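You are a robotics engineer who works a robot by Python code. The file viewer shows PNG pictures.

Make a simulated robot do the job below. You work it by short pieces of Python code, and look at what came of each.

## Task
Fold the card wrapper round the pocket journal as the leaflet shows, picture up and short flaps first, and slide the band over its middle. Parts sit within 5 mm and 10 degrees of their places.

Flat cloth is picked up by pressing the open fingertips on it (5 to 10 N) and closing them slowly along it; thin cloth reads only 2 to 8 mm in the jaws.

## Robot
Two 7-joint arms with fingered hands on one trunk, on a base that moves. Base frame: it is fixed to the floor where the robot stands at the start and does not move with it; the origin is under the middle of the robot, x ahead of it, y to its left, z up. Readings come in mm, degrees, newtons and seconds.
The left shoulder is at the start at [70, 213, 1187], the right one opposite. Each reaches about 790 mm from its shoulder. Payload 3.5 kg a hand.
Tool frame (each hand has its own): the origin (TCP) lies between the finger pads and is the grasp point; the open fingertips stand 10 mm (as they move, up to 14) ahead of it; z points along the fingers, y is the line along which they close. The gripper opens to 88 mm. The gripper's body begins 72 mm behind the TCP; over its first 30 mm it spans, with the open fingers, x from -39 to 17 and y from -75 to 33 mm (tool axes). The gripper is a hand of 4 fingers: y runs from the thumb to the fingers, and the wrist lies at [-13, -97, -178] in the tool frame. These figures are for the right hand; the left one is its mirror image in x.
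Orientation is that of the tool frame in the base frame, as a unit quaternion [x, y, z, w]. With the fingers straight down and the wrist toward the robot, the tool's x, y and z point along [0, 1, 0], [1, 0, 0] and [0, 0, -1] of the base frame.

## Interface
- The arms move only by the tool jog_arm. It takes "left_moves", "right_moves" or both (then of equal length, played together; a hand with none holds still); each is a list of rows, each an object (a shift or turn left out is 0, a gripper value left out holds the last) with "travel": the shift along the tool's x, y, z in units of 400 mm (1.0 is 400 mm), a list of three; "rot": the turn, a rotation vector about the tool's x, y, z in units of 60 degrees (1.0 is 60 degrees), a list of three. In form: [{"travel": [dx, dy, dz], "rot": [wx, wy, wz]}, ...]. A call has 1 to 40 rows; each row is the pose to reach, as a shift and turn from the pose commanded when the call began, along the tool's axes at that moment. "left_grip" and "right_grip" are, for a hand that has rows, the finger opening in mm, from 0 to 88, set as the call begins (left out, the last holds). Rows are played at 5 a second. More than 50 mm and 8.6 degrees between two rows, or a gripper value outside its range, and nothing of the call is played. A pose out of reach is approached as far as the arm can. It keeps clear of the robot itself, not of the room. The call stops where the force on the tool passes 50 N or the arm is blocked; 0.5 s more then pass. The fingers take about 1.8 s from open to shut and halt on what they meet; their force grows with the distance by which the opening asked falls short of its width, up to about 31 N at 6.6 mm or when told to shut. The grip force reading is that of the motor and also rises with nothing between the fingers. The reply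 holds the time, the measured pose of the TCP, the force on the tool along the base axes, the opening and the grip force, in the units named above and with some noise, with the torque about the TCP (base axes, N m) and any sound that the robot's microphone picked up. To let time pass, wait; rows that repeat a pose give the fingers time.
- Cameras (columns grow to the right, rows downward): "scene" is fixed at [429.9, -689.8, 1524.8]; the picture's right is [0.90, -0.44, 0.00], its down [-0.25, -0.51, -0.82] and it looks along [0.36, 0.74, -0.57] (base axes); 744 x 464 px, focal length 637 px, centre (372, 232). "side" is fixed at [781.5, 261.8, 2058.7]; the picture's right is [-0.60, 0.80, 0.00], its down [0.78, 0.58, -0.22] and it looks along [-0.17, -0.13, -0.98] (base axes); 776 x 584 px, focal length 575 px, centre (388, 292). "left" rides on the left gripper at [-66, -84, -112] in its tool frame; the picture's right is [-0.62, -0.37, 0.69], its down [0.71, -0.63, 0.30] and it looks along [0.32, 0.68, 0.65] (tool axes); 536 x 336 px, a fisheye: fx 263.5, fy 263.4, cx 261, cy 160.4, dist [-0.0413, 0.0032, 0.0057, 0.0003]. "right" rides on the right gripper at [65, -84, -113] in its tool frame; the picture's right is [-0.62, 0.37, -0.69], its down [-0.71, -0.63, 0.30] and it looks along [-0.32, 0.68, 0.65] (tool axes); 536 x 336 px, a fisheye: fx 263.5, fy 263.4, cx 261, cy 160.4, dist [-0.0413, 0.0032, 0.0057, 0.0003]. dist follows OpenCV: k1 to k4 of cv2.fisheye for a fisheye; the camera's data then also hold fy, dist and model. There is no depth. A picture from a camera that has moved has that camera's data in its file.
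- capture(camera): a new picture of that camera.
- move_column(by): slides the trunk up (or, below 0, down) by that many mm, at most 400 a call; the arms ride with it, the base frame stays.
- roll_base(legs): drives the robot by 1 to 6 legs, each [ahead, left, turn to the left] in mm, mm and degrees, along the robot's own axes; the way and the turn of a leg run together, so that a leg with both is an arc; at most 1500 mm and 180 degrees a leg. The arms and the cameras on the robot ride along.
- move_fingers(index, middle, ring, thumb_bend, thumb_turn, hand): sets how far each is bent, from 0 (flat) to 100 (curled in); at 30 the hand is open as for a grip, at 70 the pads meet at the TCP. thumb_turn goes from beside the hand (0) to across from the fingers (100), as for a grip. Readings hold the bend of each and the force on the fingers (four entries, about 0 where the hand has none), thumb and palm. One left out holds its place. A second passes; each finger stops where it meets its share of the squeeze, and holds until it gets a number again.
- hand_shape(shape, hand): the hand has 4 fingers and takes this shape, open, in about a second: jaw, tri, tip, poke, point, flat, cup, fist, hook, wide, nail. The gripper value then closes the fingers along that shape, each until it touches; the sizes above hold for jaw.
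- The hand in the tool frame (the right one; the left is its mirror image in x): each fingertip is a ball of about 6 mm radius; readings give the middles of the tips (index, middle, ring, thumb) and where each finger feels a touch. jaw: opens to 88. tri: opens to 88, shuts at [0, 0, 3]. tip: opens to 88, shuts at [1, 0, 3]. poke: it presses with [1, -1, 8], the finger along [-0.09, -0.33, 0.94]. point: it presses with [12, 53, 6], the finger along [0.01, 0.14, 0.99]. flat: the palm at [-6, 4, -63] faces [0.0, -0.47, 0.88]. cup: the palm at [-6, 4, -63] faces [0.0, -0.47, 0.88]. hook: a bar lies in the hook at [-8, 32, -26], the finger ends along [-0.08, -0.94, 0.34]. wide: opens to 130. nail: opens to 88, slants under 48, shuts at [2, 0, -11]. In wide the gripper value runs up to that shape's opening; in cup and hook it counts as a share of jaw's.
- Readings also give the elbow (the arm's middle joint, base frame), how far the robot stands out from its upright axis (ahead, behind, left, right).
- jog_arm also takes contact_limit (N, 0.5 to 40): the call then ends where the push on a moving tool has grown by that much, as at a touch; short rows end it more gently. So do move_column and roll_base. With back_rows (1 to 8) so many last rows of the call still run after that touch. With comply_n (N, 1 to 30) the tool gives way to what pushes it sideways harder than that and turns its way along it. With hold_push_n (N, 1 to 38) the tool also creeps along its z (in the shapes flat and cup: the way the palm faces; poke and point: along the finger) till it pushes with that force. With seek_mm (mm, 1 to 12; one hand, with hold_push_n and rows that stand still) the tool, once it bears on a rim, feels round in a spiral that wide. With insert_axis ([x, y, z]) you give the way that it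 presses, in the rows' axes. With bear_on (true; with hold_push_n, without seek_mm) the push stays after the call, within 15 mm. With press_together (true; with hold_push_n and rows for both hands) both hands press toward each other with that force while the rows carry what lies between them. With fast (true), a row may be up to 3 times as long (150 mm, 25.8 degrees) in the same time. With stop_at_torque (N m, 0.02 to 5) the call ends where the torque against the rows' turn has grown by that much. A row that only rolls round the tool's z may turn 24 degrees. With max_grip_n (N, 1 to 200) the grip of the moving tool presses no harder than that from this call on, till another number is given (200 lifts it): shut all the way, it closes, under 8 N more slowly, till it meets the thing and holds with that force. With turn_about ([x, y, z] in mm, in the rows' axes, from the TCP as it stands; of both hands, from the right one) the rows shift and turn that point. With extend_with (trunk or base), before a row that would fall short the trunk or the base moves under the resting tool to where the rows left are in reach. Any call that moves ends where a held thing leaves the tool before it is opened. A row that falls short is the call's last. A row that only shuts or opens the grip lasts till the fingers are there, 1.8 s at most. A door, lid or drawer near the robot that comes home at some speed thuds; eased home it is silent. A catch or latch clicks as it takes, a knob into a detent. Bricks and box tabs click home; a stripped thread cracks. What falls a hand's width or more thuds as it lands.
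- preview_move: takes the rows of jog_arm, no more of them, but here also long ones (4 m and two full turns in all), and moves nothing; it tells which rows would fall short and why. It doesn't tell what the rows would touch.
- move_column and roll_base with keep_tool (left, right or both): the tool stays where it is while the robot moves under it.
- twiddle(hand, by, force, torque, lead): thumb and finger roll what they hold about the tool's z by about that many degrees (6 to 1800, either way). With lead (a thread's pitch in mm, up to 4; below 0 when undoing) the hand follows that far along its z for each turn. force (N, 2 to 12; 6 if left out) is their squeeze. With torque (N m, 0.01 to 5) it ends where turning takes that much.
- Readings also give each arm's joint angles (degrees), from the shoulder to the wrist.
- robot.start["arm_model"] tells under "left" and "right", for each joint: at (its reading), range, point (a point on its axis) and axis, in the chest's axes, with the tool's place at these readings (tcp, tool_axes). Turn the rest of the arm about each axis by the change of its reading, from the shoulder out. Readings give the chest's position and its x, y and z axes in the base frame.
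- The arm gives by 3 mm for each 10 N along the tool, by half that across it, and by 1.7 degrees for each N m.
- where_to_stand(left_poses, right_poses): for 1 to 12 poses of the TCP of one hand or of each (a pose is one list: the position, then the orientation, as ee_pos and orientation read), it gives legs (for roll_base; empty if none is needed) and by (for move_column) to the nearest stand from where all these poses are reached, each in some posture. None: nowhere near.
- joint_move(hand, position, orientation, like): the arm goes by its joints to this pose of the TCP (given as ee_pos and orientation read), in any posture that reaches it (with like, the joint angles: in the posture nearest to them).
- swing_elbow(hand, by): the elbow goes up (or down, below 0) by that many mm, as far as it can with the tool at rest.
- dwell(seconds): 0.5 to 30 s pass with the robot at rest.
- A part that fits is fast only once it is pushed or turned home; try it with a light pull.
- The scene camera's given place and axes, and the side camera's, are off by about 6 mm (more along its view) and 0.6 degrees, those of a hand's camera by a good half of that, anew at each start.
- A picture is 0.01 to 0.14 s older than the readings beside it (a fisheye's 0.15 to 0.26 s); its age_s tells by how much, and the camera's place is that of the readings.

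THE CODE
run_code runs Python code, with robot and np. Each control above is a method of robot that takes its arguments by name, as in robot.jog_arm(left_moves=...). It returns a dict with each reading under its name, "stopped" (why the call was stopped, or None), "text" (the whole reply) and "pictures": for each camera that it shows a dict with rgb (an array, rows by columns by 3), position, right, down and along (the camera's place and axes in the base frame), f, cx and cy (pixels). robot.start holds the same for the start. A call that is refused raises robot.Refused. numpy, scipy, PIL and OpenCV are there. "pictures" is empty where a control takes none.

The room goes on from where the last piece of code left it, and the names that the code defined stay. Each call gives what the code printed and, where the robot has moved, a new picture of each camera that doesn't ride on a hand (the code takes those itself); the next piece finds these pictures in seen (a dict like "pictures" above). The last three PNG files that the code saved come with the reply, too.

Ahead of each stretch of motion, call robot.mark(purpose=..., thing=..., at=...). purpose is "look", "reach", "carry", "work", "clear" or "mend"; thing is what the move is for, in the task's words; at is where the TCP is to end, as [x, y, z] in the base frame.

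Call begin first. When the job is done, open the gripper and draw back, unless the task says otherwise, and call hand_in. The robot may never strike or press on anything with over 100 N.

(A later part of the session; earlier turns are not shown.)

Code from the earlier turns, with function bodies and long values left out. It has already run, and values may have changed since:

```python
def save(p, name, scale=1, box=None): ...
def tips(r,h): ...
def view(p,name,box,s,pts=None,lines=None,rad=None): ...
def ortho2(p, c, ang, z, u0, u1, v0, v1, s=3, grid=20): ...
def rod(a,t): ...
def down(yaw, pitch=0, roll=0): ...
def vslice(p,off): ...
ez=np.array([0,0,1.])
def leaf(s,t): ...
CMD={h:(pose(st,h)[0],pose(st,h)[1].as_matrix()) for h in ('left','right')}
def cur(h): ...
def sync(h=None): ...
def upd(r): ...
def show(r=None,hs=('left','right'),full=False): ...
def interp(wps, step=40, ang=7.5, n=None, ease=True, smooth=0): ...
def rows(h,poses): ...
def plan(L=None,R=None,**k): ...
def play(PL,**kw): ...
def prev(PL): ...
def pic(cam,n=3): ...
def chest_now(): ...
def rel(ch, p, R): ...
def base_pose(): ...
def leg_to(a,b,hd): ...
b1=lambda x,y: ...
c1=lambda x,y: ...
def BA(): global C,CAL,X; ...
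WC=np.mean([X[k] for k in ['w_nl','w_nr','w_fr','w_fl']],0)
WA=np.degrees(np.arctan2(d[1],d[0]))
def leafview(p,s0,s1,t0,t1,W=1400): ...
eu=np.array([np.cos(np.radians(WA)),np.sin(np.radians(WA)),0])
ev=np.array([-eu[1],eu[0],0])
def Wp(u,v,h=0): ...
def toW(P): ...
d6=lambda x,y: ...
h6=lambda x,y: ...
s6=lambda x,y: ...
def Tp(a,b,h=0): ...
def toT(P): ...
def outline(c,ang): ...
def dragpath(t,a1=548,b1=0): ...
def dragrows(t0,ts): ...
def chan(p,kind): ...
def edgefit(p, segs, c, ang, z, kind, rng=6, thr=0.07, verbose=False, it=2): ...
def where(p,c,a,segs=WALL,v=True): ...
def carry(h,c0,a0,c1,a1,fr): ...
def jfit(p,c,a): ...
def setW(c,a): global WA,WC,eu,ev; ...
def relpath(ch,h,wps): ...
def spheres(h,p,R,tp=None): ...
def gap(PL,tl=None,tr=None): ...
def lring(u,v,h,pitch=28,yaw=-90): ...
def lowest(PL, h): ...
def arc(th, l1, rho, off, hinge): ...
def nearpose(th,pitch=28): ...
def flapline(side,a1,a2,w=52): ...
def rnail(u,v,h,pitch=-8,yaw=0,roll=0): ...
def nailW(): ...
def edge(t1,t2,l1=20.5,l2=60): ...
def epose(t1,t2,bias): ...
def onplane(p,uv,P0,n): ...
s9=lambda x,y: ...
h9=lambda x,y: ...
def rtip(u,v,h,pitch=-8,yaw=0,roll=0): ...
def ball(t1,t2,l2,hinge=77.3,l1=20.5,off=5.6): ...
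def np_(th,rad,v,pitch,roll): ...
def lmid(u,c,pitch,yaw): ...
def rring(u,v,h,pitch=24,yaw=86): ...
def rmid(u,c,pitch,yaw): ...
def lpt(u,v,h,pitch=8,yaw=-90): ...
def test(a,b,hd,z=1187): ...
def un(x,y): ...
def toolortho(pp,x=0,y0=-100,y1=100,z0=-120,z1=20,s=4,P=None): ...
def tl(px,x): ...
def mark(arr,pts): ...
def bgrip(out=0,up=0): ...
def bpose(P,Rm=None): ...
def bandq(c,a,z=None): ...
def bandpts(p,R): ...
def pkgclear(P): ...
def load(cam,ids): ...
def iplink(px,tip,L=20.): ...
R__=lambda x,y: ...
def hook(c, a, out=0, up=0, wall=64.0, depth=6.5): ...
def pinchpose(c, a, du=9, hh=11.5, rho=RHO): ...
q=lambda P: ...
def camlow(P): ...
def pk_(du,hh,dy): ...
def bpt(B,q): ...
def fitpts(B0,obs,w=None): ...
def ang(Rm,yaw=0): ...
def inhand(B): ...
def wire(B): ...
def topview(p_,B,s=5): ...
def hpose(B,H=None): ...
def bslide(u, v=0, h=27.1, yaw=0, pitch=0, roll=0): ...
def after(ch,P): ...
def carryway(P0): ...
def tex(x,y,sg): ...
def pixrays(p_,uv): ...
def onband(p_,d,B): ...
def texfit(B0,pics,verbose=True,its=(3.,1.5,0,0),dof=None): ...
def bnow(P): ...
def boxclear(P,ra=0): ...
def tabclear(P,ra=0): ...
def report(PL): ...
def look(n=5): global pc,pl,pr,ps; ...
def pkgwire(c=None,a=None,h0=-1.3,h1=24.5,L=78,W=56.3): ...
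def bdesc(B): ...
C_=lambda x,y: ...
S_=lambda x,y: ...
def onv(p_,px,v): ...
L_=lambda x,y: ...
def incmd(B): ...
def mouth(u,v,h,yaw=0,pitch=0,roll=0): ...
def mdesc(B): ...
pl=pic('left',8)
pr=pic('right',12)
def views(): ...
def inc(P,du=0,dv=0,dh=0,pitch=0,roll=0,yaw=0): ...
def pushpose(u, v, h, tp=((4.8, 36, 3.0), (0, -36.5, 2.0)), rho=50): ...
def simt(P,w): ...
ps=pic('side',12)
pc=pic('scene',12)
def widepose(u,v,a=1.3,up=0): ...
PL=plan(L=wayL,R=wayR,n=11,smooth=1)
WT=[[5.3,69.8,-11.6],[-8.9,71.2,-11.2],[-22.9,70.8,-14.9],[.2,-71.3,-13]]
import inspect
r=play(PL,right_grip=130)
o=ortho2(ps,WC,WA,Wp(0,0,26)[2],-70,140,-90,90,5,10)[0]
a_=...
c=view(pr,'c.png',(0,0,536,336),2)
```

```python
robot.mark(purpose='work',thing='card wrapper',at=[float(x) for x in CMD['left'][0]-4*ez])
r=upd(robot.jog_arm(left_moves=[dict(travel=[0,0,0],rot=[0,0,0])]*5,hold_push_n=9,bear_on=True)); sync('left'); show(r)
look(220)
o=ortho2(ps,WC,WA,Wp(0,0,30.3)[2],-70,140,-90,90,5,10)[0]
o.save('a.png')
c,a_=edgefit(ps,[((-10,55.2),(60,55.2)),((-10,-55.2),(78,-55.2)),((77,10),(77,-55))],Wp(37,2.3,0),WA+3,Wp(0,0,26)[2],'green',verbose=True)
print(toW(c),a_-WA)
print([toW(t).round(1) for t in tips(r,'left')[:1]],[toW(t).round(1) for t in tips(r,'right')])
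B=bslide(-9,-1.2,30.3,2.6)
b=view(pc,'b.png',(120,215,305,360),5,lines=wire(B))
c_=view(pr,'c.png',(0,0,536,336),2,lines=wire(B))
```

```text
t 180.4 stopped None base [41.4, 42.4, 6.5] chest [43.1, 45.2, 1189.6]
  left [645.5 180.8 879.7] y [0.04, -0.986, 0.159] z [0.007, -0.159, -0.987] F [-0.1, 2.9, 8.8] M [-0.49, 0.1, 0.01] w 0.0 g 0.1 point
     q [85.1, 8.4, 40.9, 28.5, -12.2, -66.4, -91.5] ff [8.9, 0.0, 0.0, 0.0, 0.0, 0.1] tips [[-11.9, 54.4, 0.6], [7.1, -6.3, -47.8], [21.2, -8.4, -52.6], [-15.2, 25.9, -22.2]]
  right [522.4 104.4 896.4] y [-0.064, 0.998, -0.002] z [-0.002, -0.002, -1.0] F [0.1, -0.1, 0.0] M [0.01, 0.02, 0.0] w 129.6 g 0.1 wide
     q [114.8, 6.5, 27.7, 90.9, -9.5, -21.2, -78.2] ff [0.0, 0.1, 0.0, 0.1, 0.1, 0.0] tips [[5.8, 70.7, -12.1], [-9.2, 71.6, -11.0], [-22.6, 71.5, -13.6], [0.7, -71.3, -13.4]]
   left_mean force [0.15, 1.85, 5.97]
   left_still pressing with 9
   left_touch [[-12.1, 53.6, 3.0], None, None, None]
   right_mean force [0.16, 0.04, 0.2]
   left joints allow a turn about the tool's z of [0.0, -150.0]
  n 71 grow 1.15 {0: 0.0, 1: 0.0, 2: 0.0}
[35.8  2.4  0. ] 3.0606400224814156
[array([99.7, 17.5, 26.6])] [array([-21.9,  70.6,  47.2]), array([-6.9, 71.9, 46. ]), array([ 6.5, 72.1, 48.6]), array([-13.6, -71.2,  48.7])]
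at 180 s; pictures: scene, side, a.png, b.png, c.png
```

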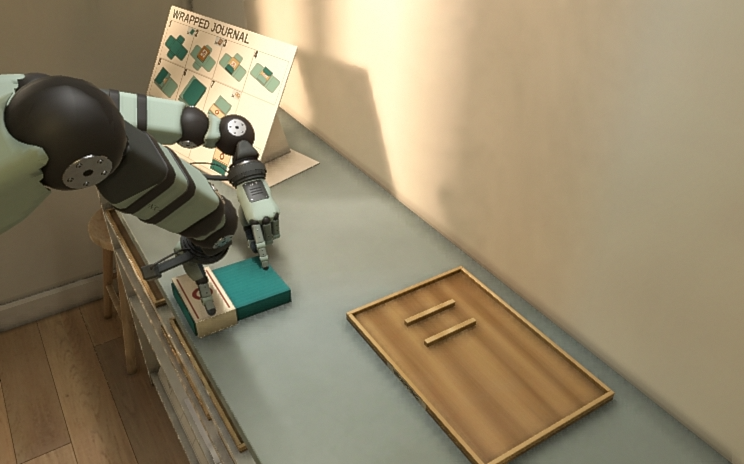

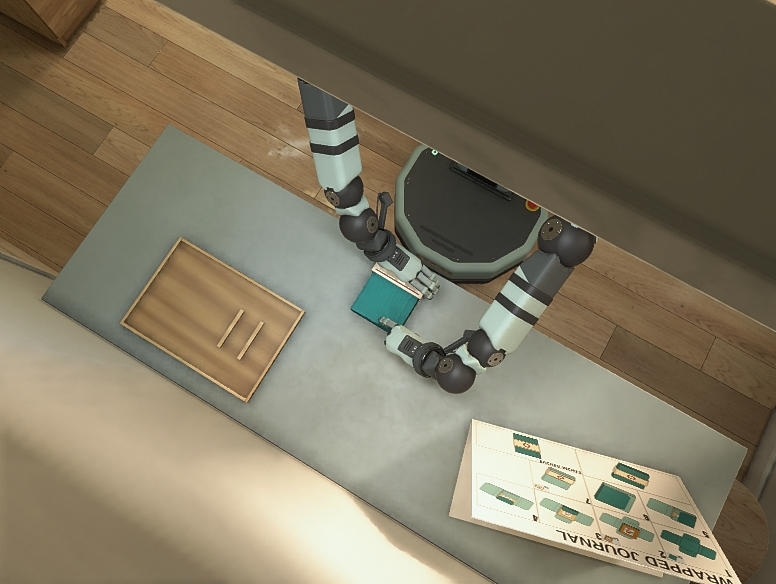

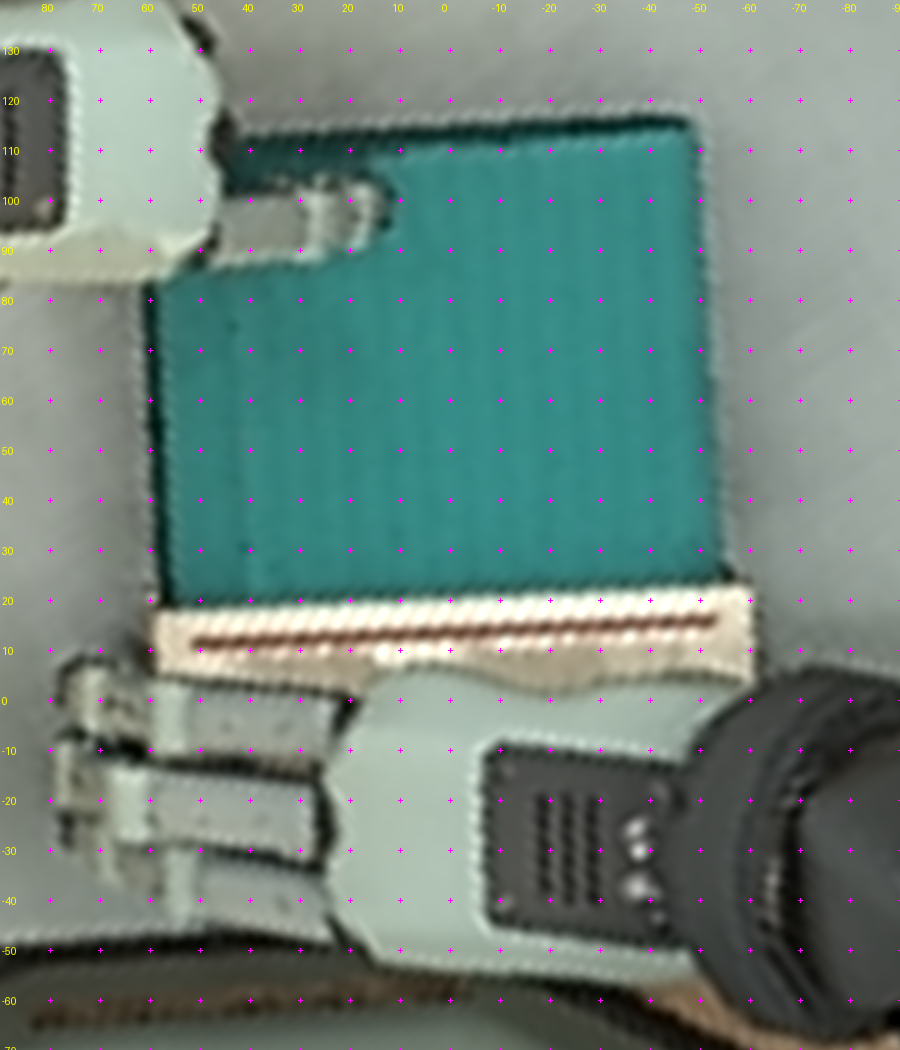

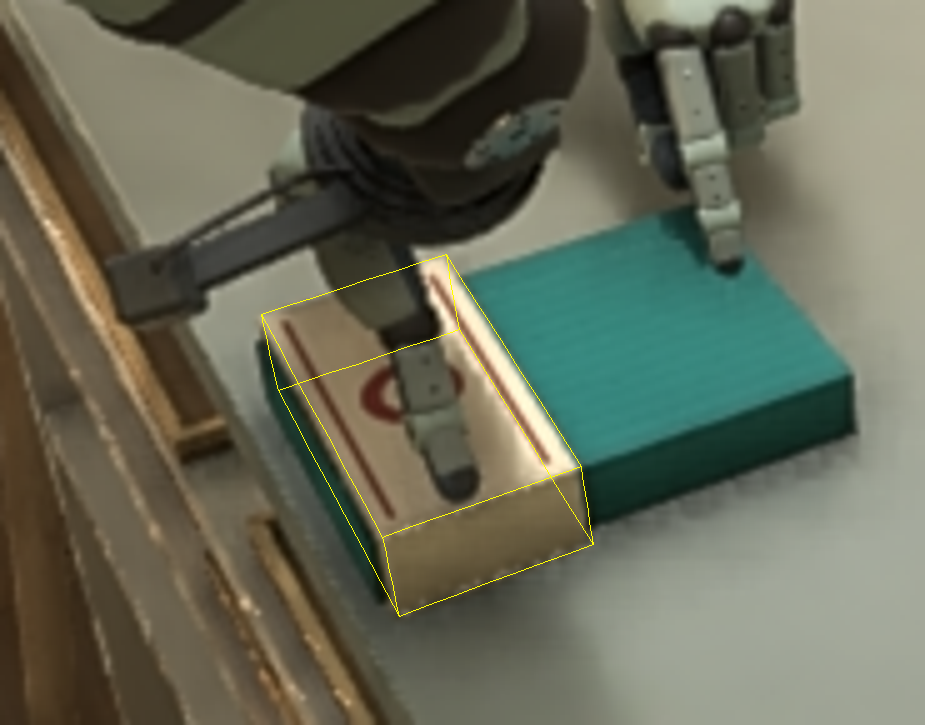

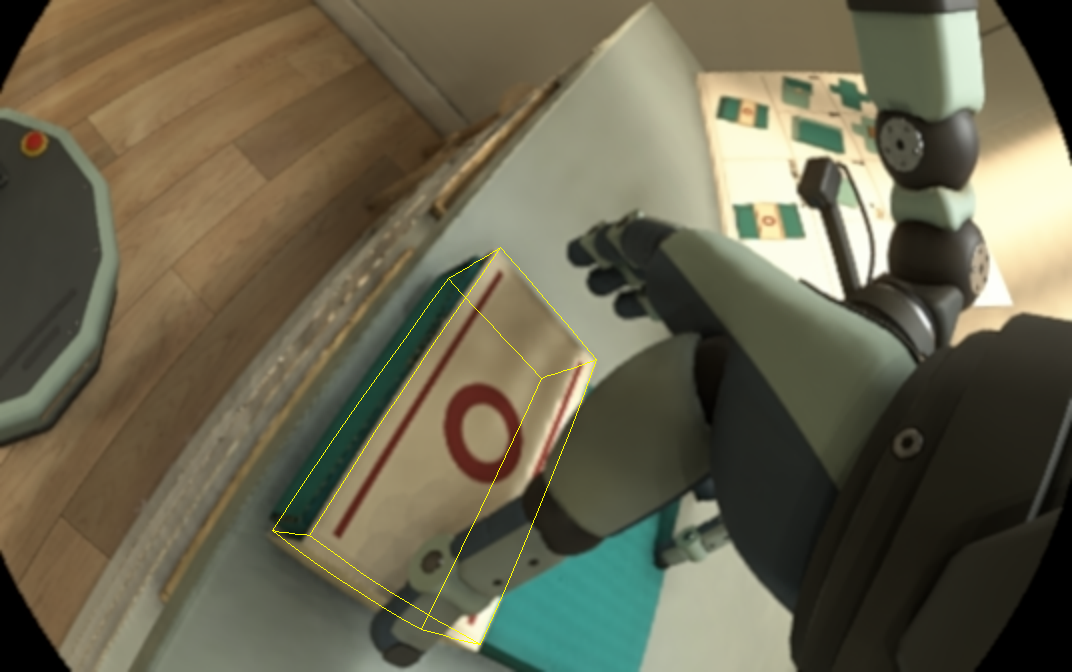

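```python
G=widepose(-8.5,-1.2,a=2.7,up=-1)
robot.mark(purpose='reach',thing='band',at=[float(x) for x in G[0]])
P1=plan(R=[G],n=4)
r=play(P1); show(r,('right',))
print([toW(t).round(1) for t in tips(r,'right')])
if not r['stopped'] and np.linalg.norm(r['right_contact_force'])<3:
    r=play({'right':[G]*6},right_grip=100,max_grip_n=10); show(r)
    print([toW(t).round(1) for t in tips(r,'right')])
look(230)
b=view(pc,'b.png',(120,215,305,360),5,lines=wire(B))
c_=view(pr,'c.png',(0,0,536,336),2,lines=wire(B))
a=view(pl,'a.png',(200,0,536,230),3,lines=wire(B))
```

```text
t 181.7 stopped None base [41.4, 42.3, 6.5] chest [43.2, 44.7, 1189.6]
  right [522.4 103.2 879.9] y [-0.086, 0.996, 0.004] z [0.004, 0.004, -1.0] F [-0.9, 0.1, 0.8] M [-0.02, 0.02, -0.02] w 129.6 g 0.1 wide
     q [112.3, 6.1, 26.9, 89.4, -10.7, -20.9, -80.1] ff [0.0, 0.1, 0.0, 0.0, 0.5, 0.0] tips [[5.8, 70.7, -12.1], [-9.2, 71.6, -11.0], [-22.6, 71.5, -13.6], [0.7, -71.3, -13.4]]
   left_still pressing with 9
   left_touch [[-13.8, 55.9, 2.1], None, None, None]
   right_touch [None, None, None, [0.4, -61.8, -11.6]]
   right joints allow a turn about the tool's z of [130.0, -110.0]
[array([-23.5,  69.2,  31. ]), array([-8.6, 70.7, 30. ]), array([ 4.8, 71.2, 32.7]), array([-12.2, -72.5,  31.8])]
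t 183.6 stopped None base [41.4, 42.3, 6.5] chest [43.0, 43.8, 1189.2]
  left [644.6 178.3 879.8] y [0.04, -0.986, 0.161] z [0.007, -0.161, -0.987] F [0.6, 0.2, 9.2] M [-0.5, 0.11, 0.02] w 80.9 g 0.1 point
     q [85.0, 8.3, 41.1, 28.4, -12.2, -66.5, -91.4] ff [9.1, 0.0, 0.1, 0.0, 0.0, 0.0] tips [[-11.5, 52.8, 0.2], [7.1, -6.3, -47.8], [21.2, -8.4, -52.6], [-15.2, 25.9, -22.2]]
  right [522.4 102.  881.4] y [-0.084, 0.996, -0.0] z [0.002, 0.0, -1.0] F [-0.2, -0.8, 4.1] M [-0.15, -0.02, -0.02] w 118.0 g 4.5 wide
     q [112.5, 6.0, 26.9, 89.4, -10.4, -21.1, -79.9] ff [2.8, 0.3, 0.5, 0.0, 5.3, 0.0] tips [[4.5, 62.6, -5.5], [-8.9, 63.1, -5.7], [-22.7, 63.4, -8.5], [0.0, -67.5, -10.2]]
   left_mean force [0.94, 1.17, 8.91]
   left_still pressing with 9
   left_touch [[-12.6, 55.0, 3.5], None, None, None]
   right_mean force [-0.13, -0.23, 2.89]
   right_touch [[4.8, 56.9, -9.6], [-10.1, 57.4, -4.8], [-23.2, 57.6, -9.1], [-0.1, -61.2, -9.6]]
   right joints allow a turn about the tool's z of [130.0, -110.0]
[array([-21.8,  60. ,  25.7]), array([-8.4, 61.1, 25.9]), array([ 5.4, 62. , 28.7]), array([-11.8, -69.8,  30.4])]
at 184 s; pictures: scene, side, b.png, c.png, a.png
```

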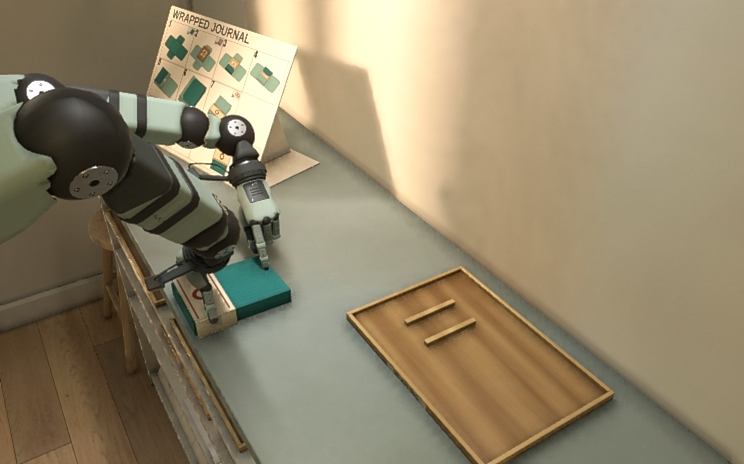

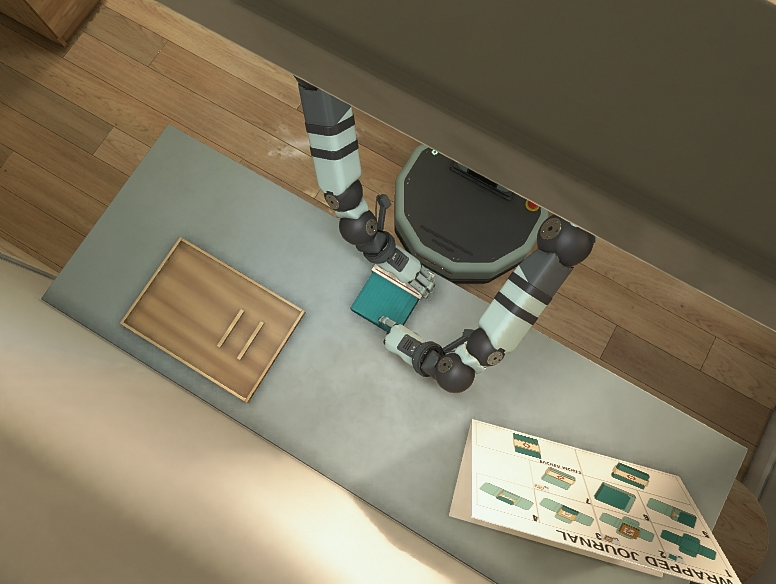

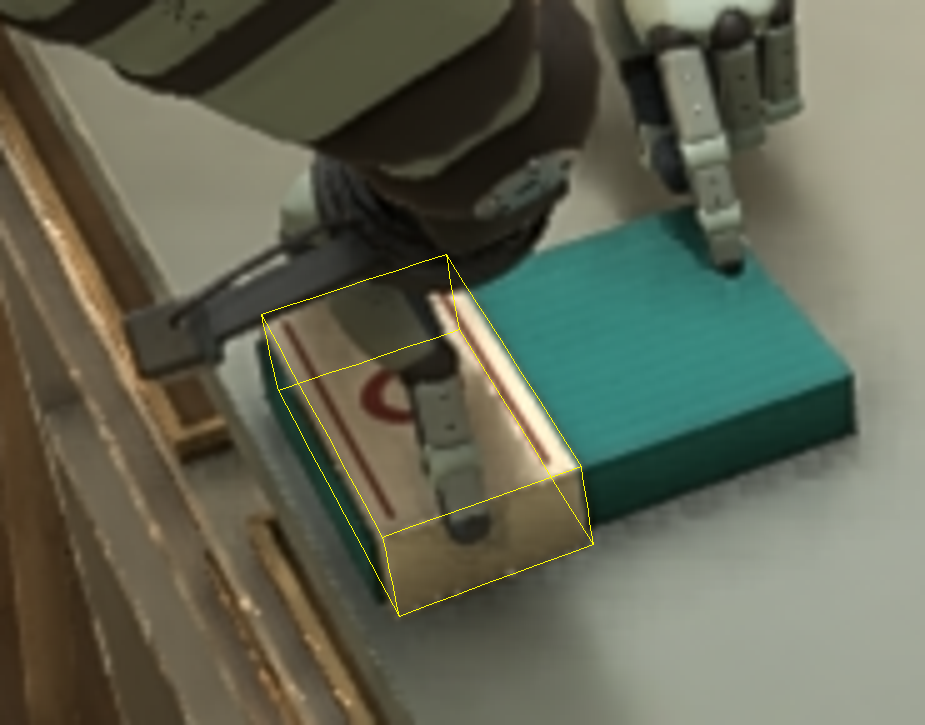

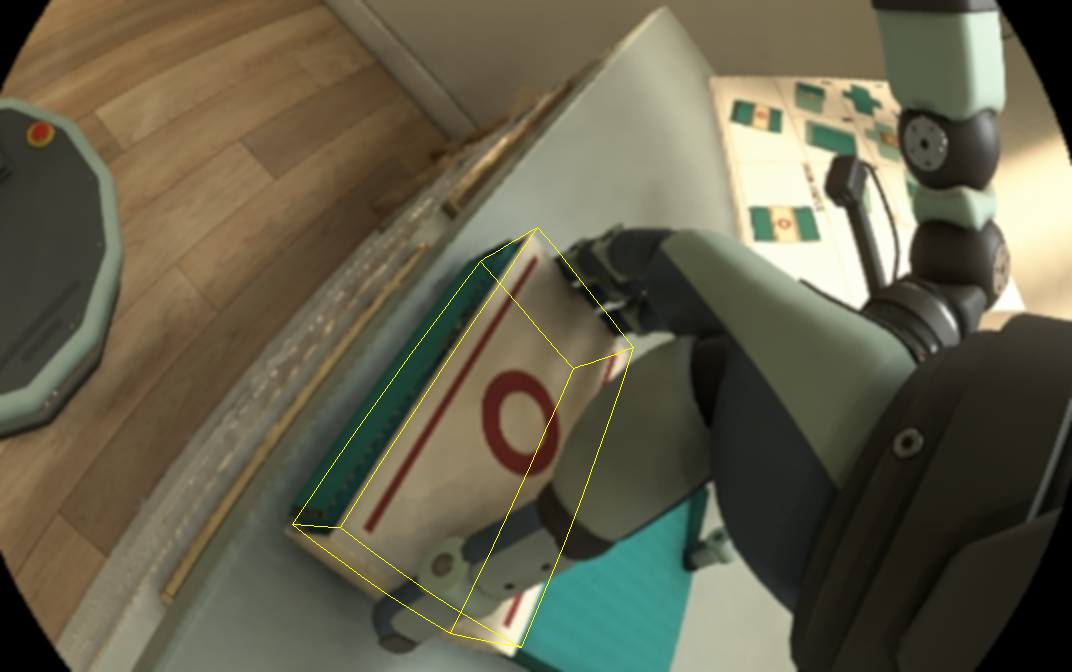

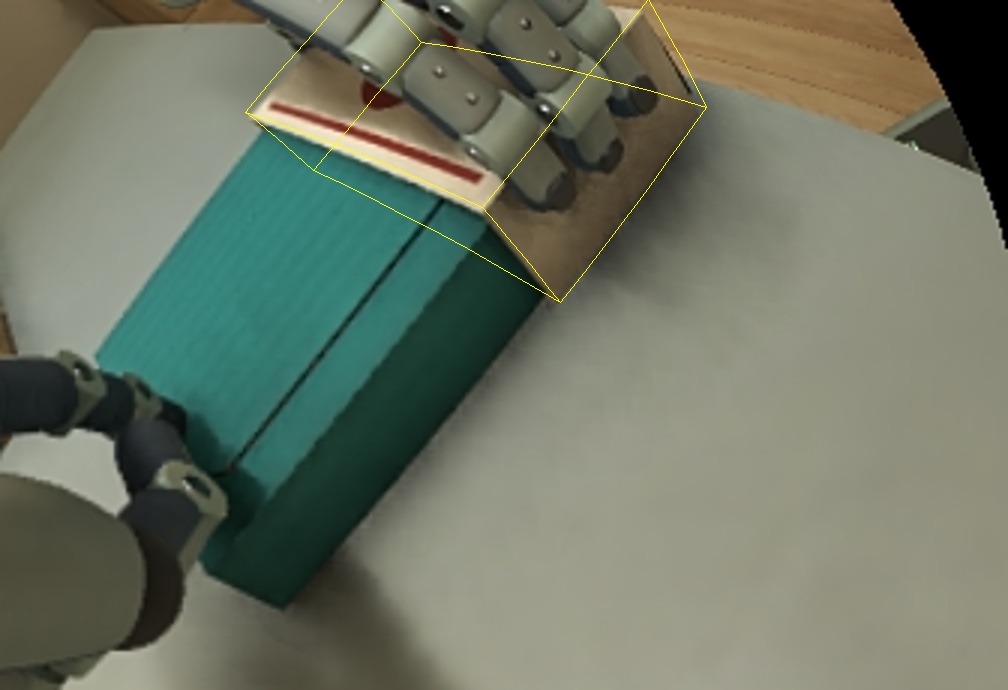

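```python
ax=rod(ez,np.radians(3.0))@eu
G2=(G[0]+44*ax,G[1])
P2=plan(R=[G2],n=10)
P2['right']=P2['right']+[G2]
print(gap(P2,tr=WT)); print([round(float((p[0]-G[0])@ax),1) for p in P2['right']])
robot.mark(purpose='work',thing='band',at=[float(x) for x in G2[0]])
r=play(P2,contact_limit=10); show(r)
print([toW(t).round(1) for t in tips(r,'right')])
look(240)
B=bslide(35,1.1,30.3,2.6)
b=view(pc,'b.png',(120,215,305,360),5,lines=wire(B))
c_=view(pr,'c.png',(0,0,536,336),2,lines=wire(B))
a=view(pl,'a.png',(200,0,536,230),3,lines=wire(B))
```

```text
[71, 66, 61, 57, 52, 47, 42, 37, 32, 30, 30]
[2.4, 7.3, 12.2, 17.1, 22.0, 26.9, 31.8, 36.7, 41.6, 44.0, 44.0]
t 185.9 stopped None base [41.4, 42.4, 6.5] chest [42.5, 44.2, 1189.2]
  left [644.7 178.5 880.1] y [0.042, -0.986, 0.162] z [0.005, -0.161, -0.987] F [2.5, 0.3, 8.9] M [-0.47, 0.13, 0.06] w 0.4 g 0.0 point
     q [85.0, 8.2, 41.1, 28.2, -12.2, -66.4, -91.4] ff [9.1, 0.0, 0.0, 0.0, 0.0, 0.0] tips [[-11.5, 52.8, 0.2], [7.1, -6.3, -47.8], [21.2, -8.4, -52.6], [-15.2, 25.9, -22.2]]
  right [563.6 107.  882.1] y [-0.086, 0.996, -0.006] z [-0.004, -0.006, -1.0] F [-4.5, 1.6, 4.2] M [-0.18, -0.07, 0.0] w 119.3 g 5.4 wide
     q [108.0, 4.2, 27.1, 76.0, -11.0, -30.0, -78.7] ff [2.2, 1.0, 0.5, 0.0, 3.9, 0.0] tips [[5.7, 64.1, -5.7], [-8.0, 61.3, -4.6], [-22.3, 62.0, -7.0], [0.0, -67.5, -10.2]]
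   left_still pressing with 9
   left_touch [[-12.4, 53.6, 3.9], None, None, None]
   right_touch [[5.6, 56.3, -10.3], [-7.8, 58.3, -4.9], [-20.2, 56.9, -10.1], [0.1, -61.0, -8.8]]
   right joints allow a turn about the tool's z of [140.0, -60.0]
[array([18.2, 64.7, 26.2]), array([32.1, 62.5, 25.1]), array([46.3, 63.9, 27.4]), array([ 29.8, -66.4,  31.5])]
at 186 s; pictures: scene, side, b.png, c.png, a.png
```

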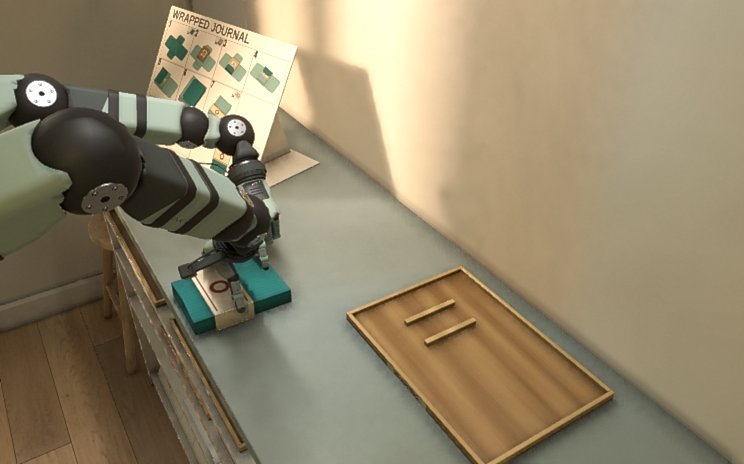

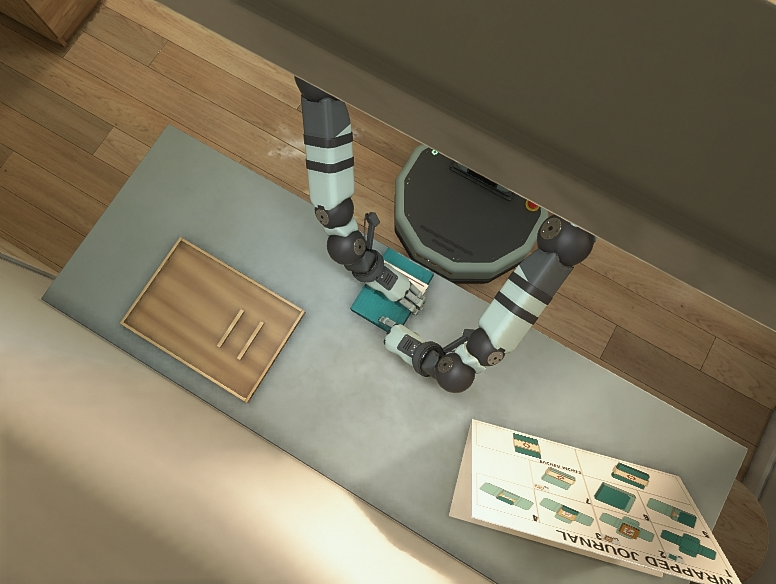

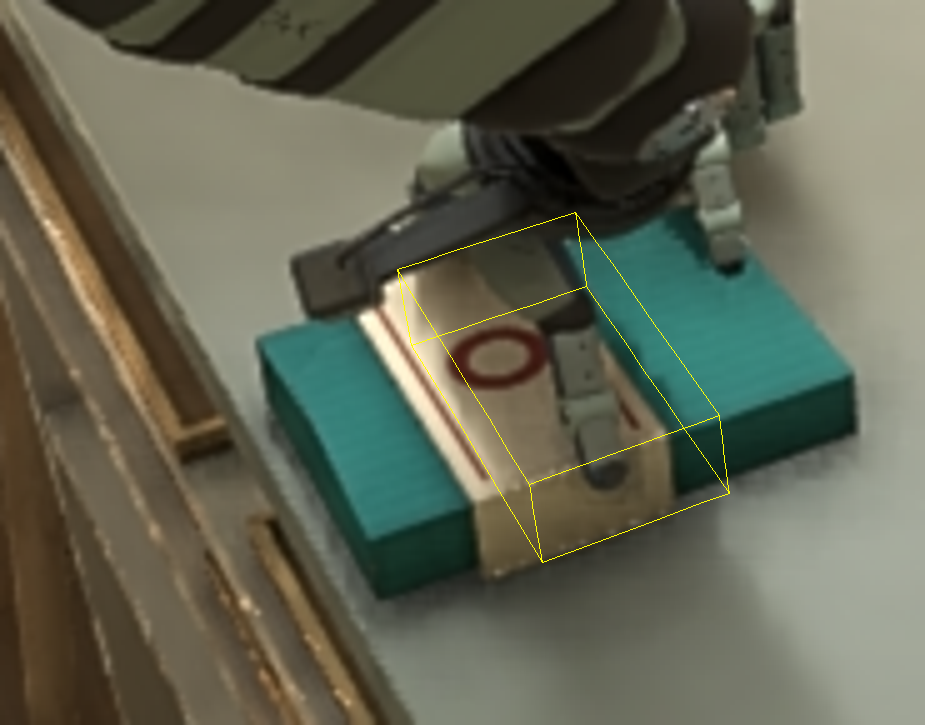

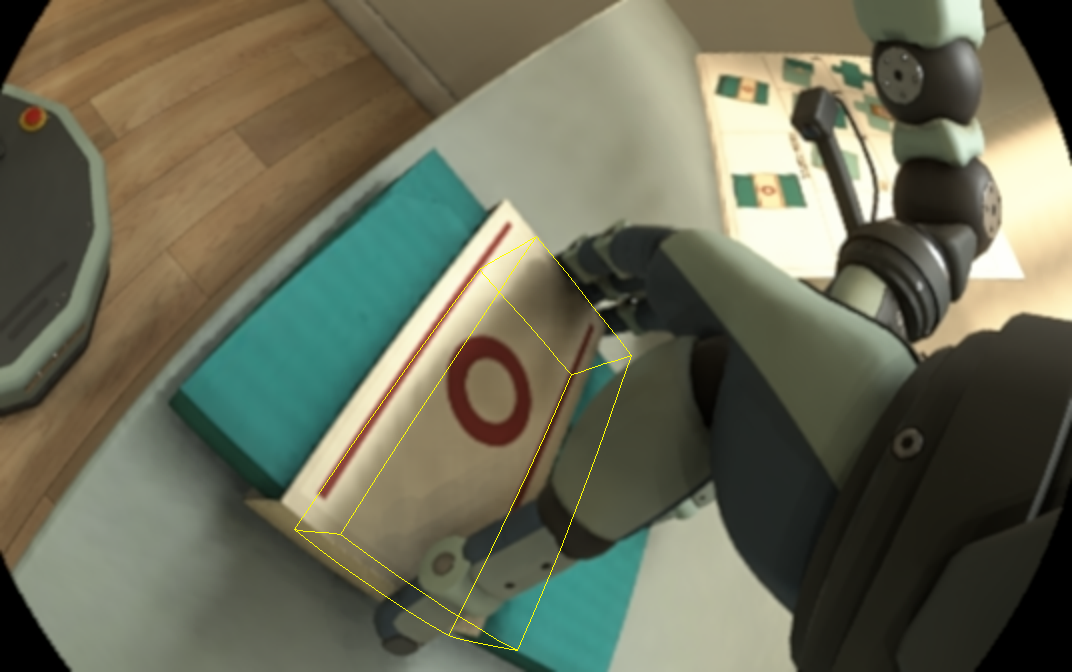

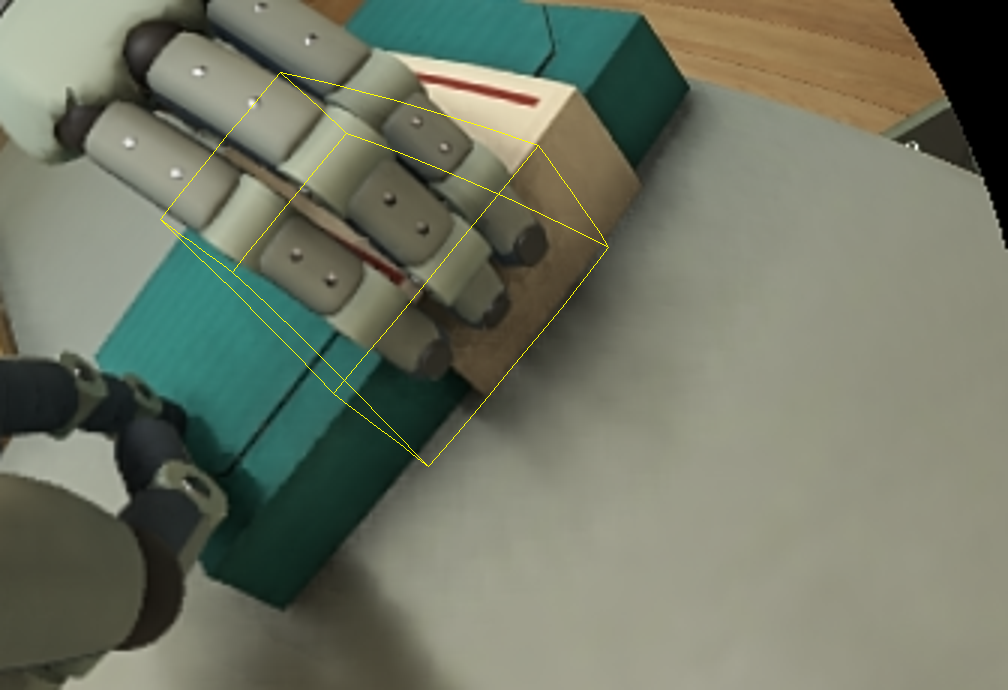

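```python
def pk():
    c,a_=edgefit(ps,[((-75,55.2),(-50,55.2)),((30,55.2),(60,55.2)),((-75,-55.2),(-50,-55.2)),((30,-55.2),(78,-55.2)),((77,10),(77,-55)),((-77,50),(-77,-50))],Wp(36,2.5,0),WA+3,Wp(0,0,26)[2],'green',verbose=True)
    return c,a_
c,a_=pk(); print(toW(c),a_-WA)
B=bslide(19,0.3,30.3,2.6)
o=ortho2(ps,WC,WA,Wp(0,0,28)[2],-70,140,-90,90,5,10)[0]; o.save('a.png')
b=view(pc,'b.png',(160,235,305,345),6,lines=wire(B)+pkgwire(c,a_,-.5,25.5,77,55.5)[:1])
c_=view(pl,'c.png',(200,0,536,230),3,lines=wire(B)+pkgwire(c,a_,-.5,25.5,77,55.5)[:1])
```

```text
n 91 grow 0.88 {0: 0.2, 1: 0.7, 2: 0.7, 3: 0.0, 4: -0.3, 5: -0.2}
[36.4  1.7  0. ] 2.9077827138355867
at 186 s; pictures: a.png, b.png, c.png
```

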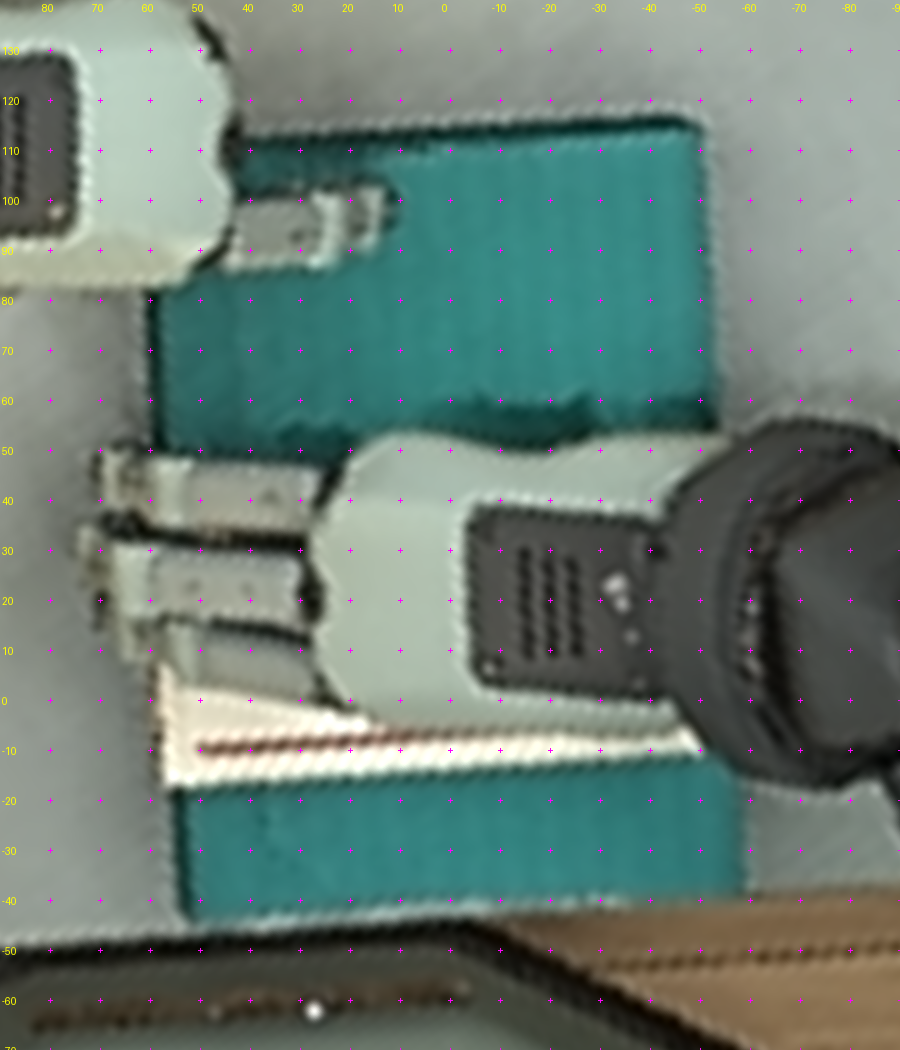

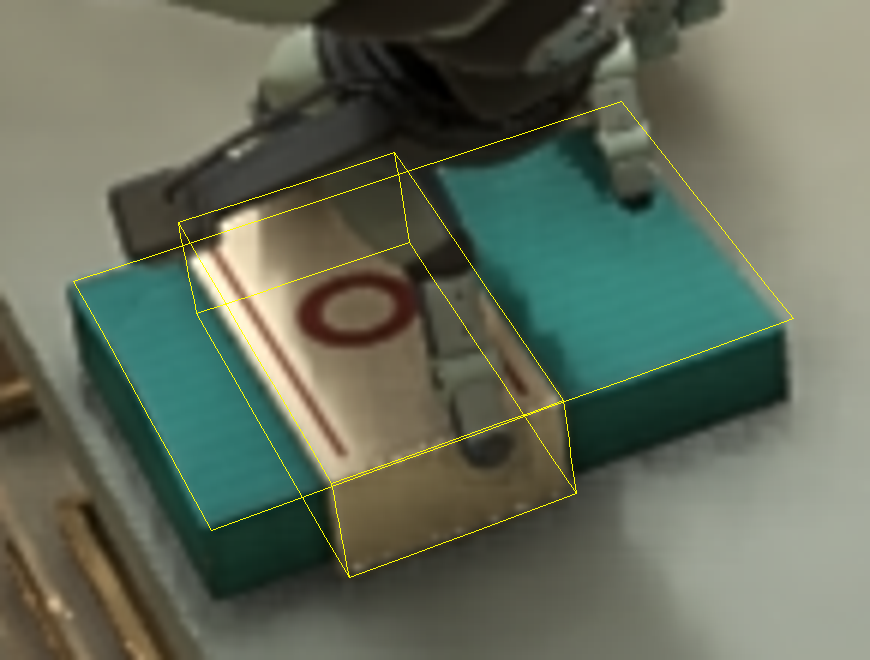

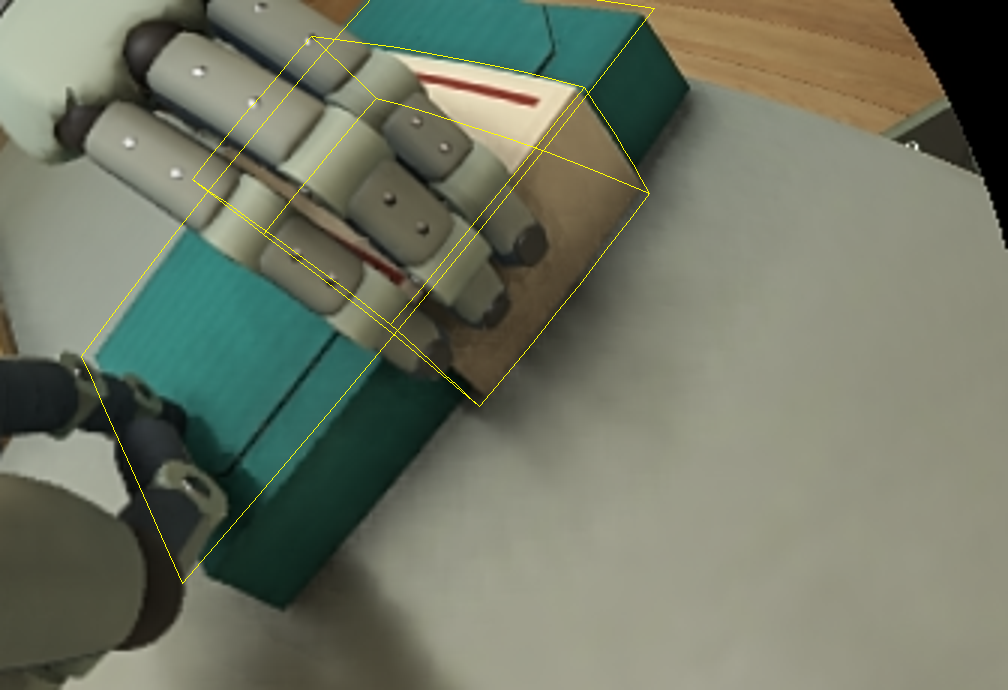

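```python
r=play({'right':[G2]*5},right_grip=90,max_grip_n=22); show(r)
print([toW(t).round(1) for t in tips(r,'right')])
look(250)
b=view(pc,'b.png',(160,235,305,345),6,lines=wire(B))
c_=view(pl,'c.png',(200,0,536,230),3,lines=wire(B))
```

```text
t 187.1 stopped None base [41.4, 42.3, 6.5] chest [42.6, 44.0, 1189.2]
  left [644.7 178.1 880. ] y [0.044, -0.986, 0.162] z [0.008, -0.161, -0.987] F [2.6, 0.5, 8.9] M [-0.46, 0.14, 0.13] w 80.4 g 0.1 point
     q [85.0, 8.2, 41.1, 28.3, -12.1, -66.4, -91.3] ff [9.0, 0.1, 0.1, 0.1, 0.1, 0.0] tips [[-11.5, 52.8, 0.2], [7.1, -6.3, -47.8], [21.2, -8.4, -52.6], [-15.2, 25.9, -22.2]]
  right [563.7 107.  882.2] y [-0.086, 0.996, -0.006] z [-0.004, -0.006, -1.0] F [-4.2, 0.8, 3.5] M [-0.18, -0.08, 0.0] w 119.3 g 5.3 wide
     q [108.1, 4.2, 27.1, 76.0, -11.0, -29.9, -78.7] ff [2.0, 1.2, 0.9, 0.1, 3.9, 0.0] tips [[5.7, 64.1, -5.7], [-8.0, 61.3, -4.6], [-22.1, 61.6, -6.4], [0.0, -67.5, -10.2]]
   left_mean force [1.95, 0.0, 9.01]
   left_still pressing with 9
   left_touch [[-14.1, 53.5, 3.9], None, None, None]
   right_mean force [-4.13, 0.89, 3.51]
   right_touch [[6.2, 56.9, -9.9], [-8.1, 58.2, -4.9], [-20.3, 58.0, -9.7], [0.2, -61.1, -10.3]]
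   right joints allow a turn about the tool's z of [140.0, -60.0]
[array([18.3, 64.7, 26.3]), array([32.2, 62.5, 25.2]), array([46.2, 63.5, 26.9]), array([ 29.9, -66.4,  31.6])]
at 187 s; pictures: scene, side, b.png, c.png
```

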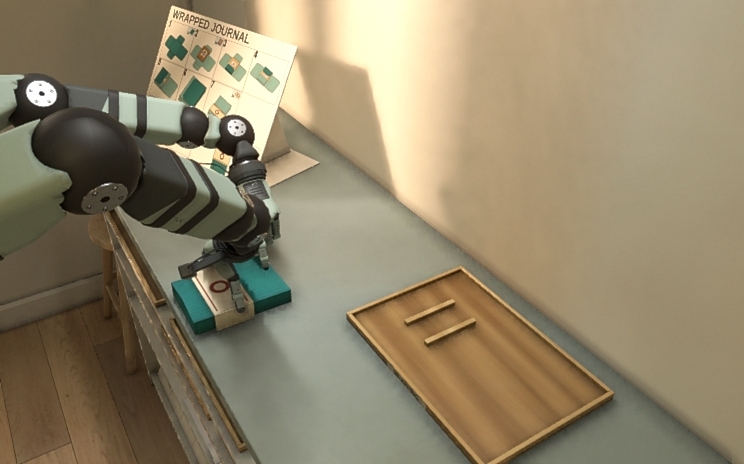

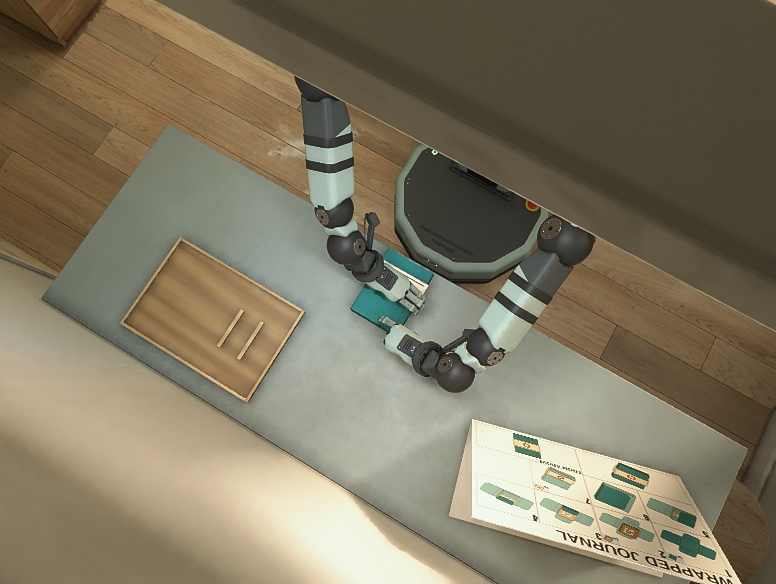

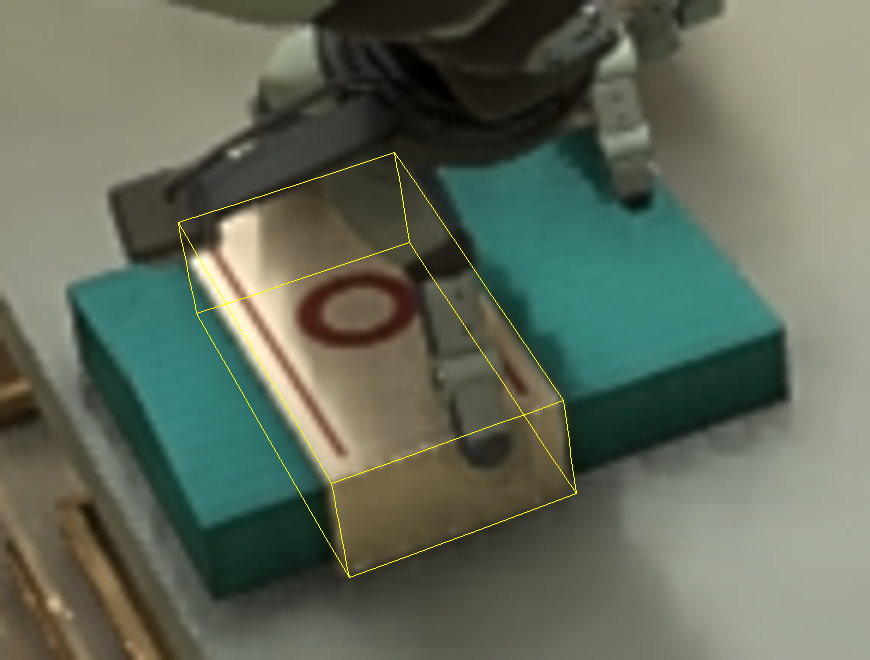

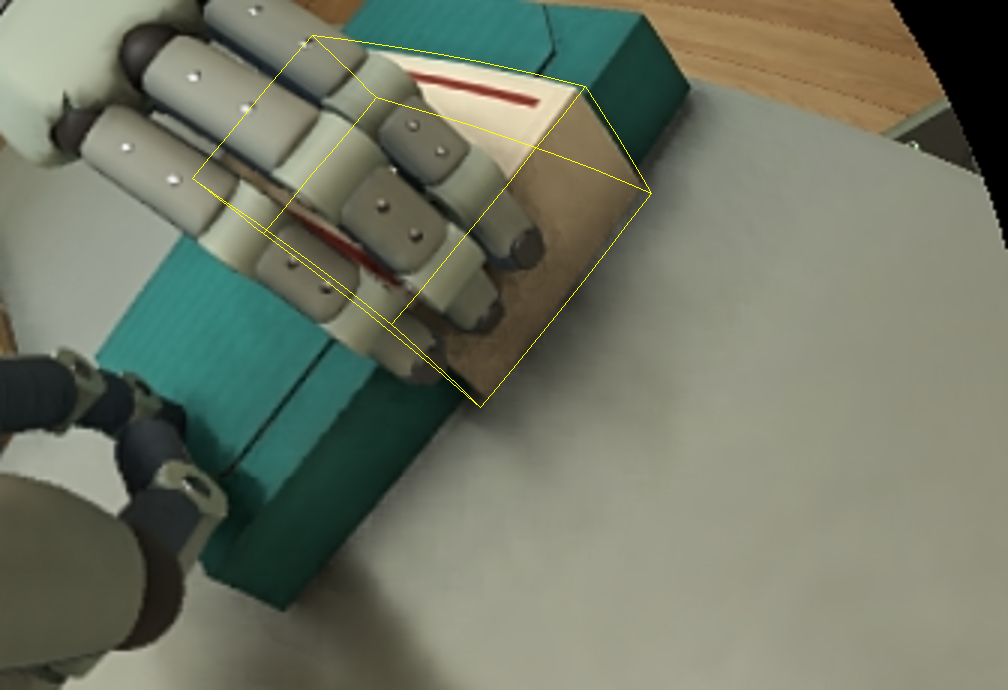

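```python
def behind(u,v,h=26.6,a=6.6):
    Rm=down(WA+90+a); return (Wp(u,v,h)-Rm@np.array([-4.4,0,-5.3]),Rm)
H0=behind(-24,-2.2)
H1=(H0[0]+21*ax,H0[1])
print(toW(G2[0]),toW(cur('right')[0]),toW(H0[0]),toW(H1[0]))
w1=(G2[0]+2.5*ez-1.5*ev-2*ax,G2[1])
P3=plan(R=[(H0[0]-1.0*ev+14*ax+.5*ez,H0[1]),H0],n=6)
P3['right']=[w1]+[(p+max(0,2.5-.7*i)*ez-max(0,1.2-.3*i)*ev,R_) for i,(p,R_) in enumerate(P3['right'])]
for P in P3['right']: print(toW(P[0]).round(1),[toW(P[0]+P[1]@np.array(t)).round(1).tolist() for t in WT])
T111=np.array([[4.7,61.5,-5],[-8.8,61.5,-4.7],[-22.5,61.5,-6.8],[0,-61.5,-6]])
print([toW(H0[0]+H0[1]@t).round(1).tolist() for t in T111])
print(prev({'right':P3['right']+[H1]})); print(gap(P3,tr=WT))
```

```text
[28.5 -0.2 17.8] [26.8  0.9 21. ] [-28.4  -2.7  21.3] [-7.4 -1.6 21.3]
[26.5 -1.8 20.3] [[17.9, 67.6, 31.9], [32.0, 69.7, 31.5], [46.0, 70.0, 35.2], [29.7, -73.1, 33.3]]
[22.8 -1.8 20.8] [[13.6, 67.6, 32.4], [27.7, 69.8, 32.0], [41.7, 70.2, 35.7], [26.6, -73.0, 33.8]]
[11.5 -2.2 21.2] [[1.0, 67.0, 32.8], [15.1, 69.4, 32.4], [29.0, 70.1, 36.1], [16.5, -73.3, 34.2]]
[ 0.1 -2.6 21.5] [[-11.6, 66.4, 33.1], [2.4, 69.1, 32.7], [16.4, 70.0, 36.4], [6.5, -73.7, 34.5]]
[-11.3  -3.1  21.9] [[-24.2, 65.7, 33.5], [-10.2, 68.7, 33.1], [3.7, 69.8, 36.8], [-3.6, -74.0, 34.9]]
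[-22.7  -2.8  21.5] [[-35.9, 65.9, 33.1], [-22.0, 68.9, 32.7], [-8.0, 70.1, 36.4], [-14.7, -73.7, 34.5]]
[-28.4  -2.7  21.3] [[-41.7, 66.0, 32.9], [-27.7, 69.0, 32.5], [-13.8, 70.3, 36.2], [-20.4, -73.6, 34.3]]
[[-40.1, 57.8, 26.3], [-26.7, 59.4, 26.0], [-13.1, 61.0, 28.1], [-21.3, -63.8, 27.3]]
every row is in reach
right fingertips at the last pose, as now bent (base frame): [[514.0, 166.0, 890.0], [528.0, 167.0, 889.0], [542.0, 169.0, 890.0], [541.0, 37.0, 894.0]]
{'stopped': None, 'text': 'every row is in reach\nright fingertips at the last pose, as now bent (base frame): [[514.0, 166.0, 890.0], [528.0, 167.0, 889.0], [542.0, 169.0, 890.0], [541.0, 37.0, 894.0]]', 'every row is in reach': '', 'right fingertips at the last pose, as now bent (base frame)': [[514.0, 166.0, 890.0], [528.0, 167.0, 889.0], [542.0, 169.0, 890.0], [541.0, 37.0, 894.0]], 'pictures': {}}
[33, 37, 49, 61, 73, 84, 89]
at 187 s; pictures: scene, side
```

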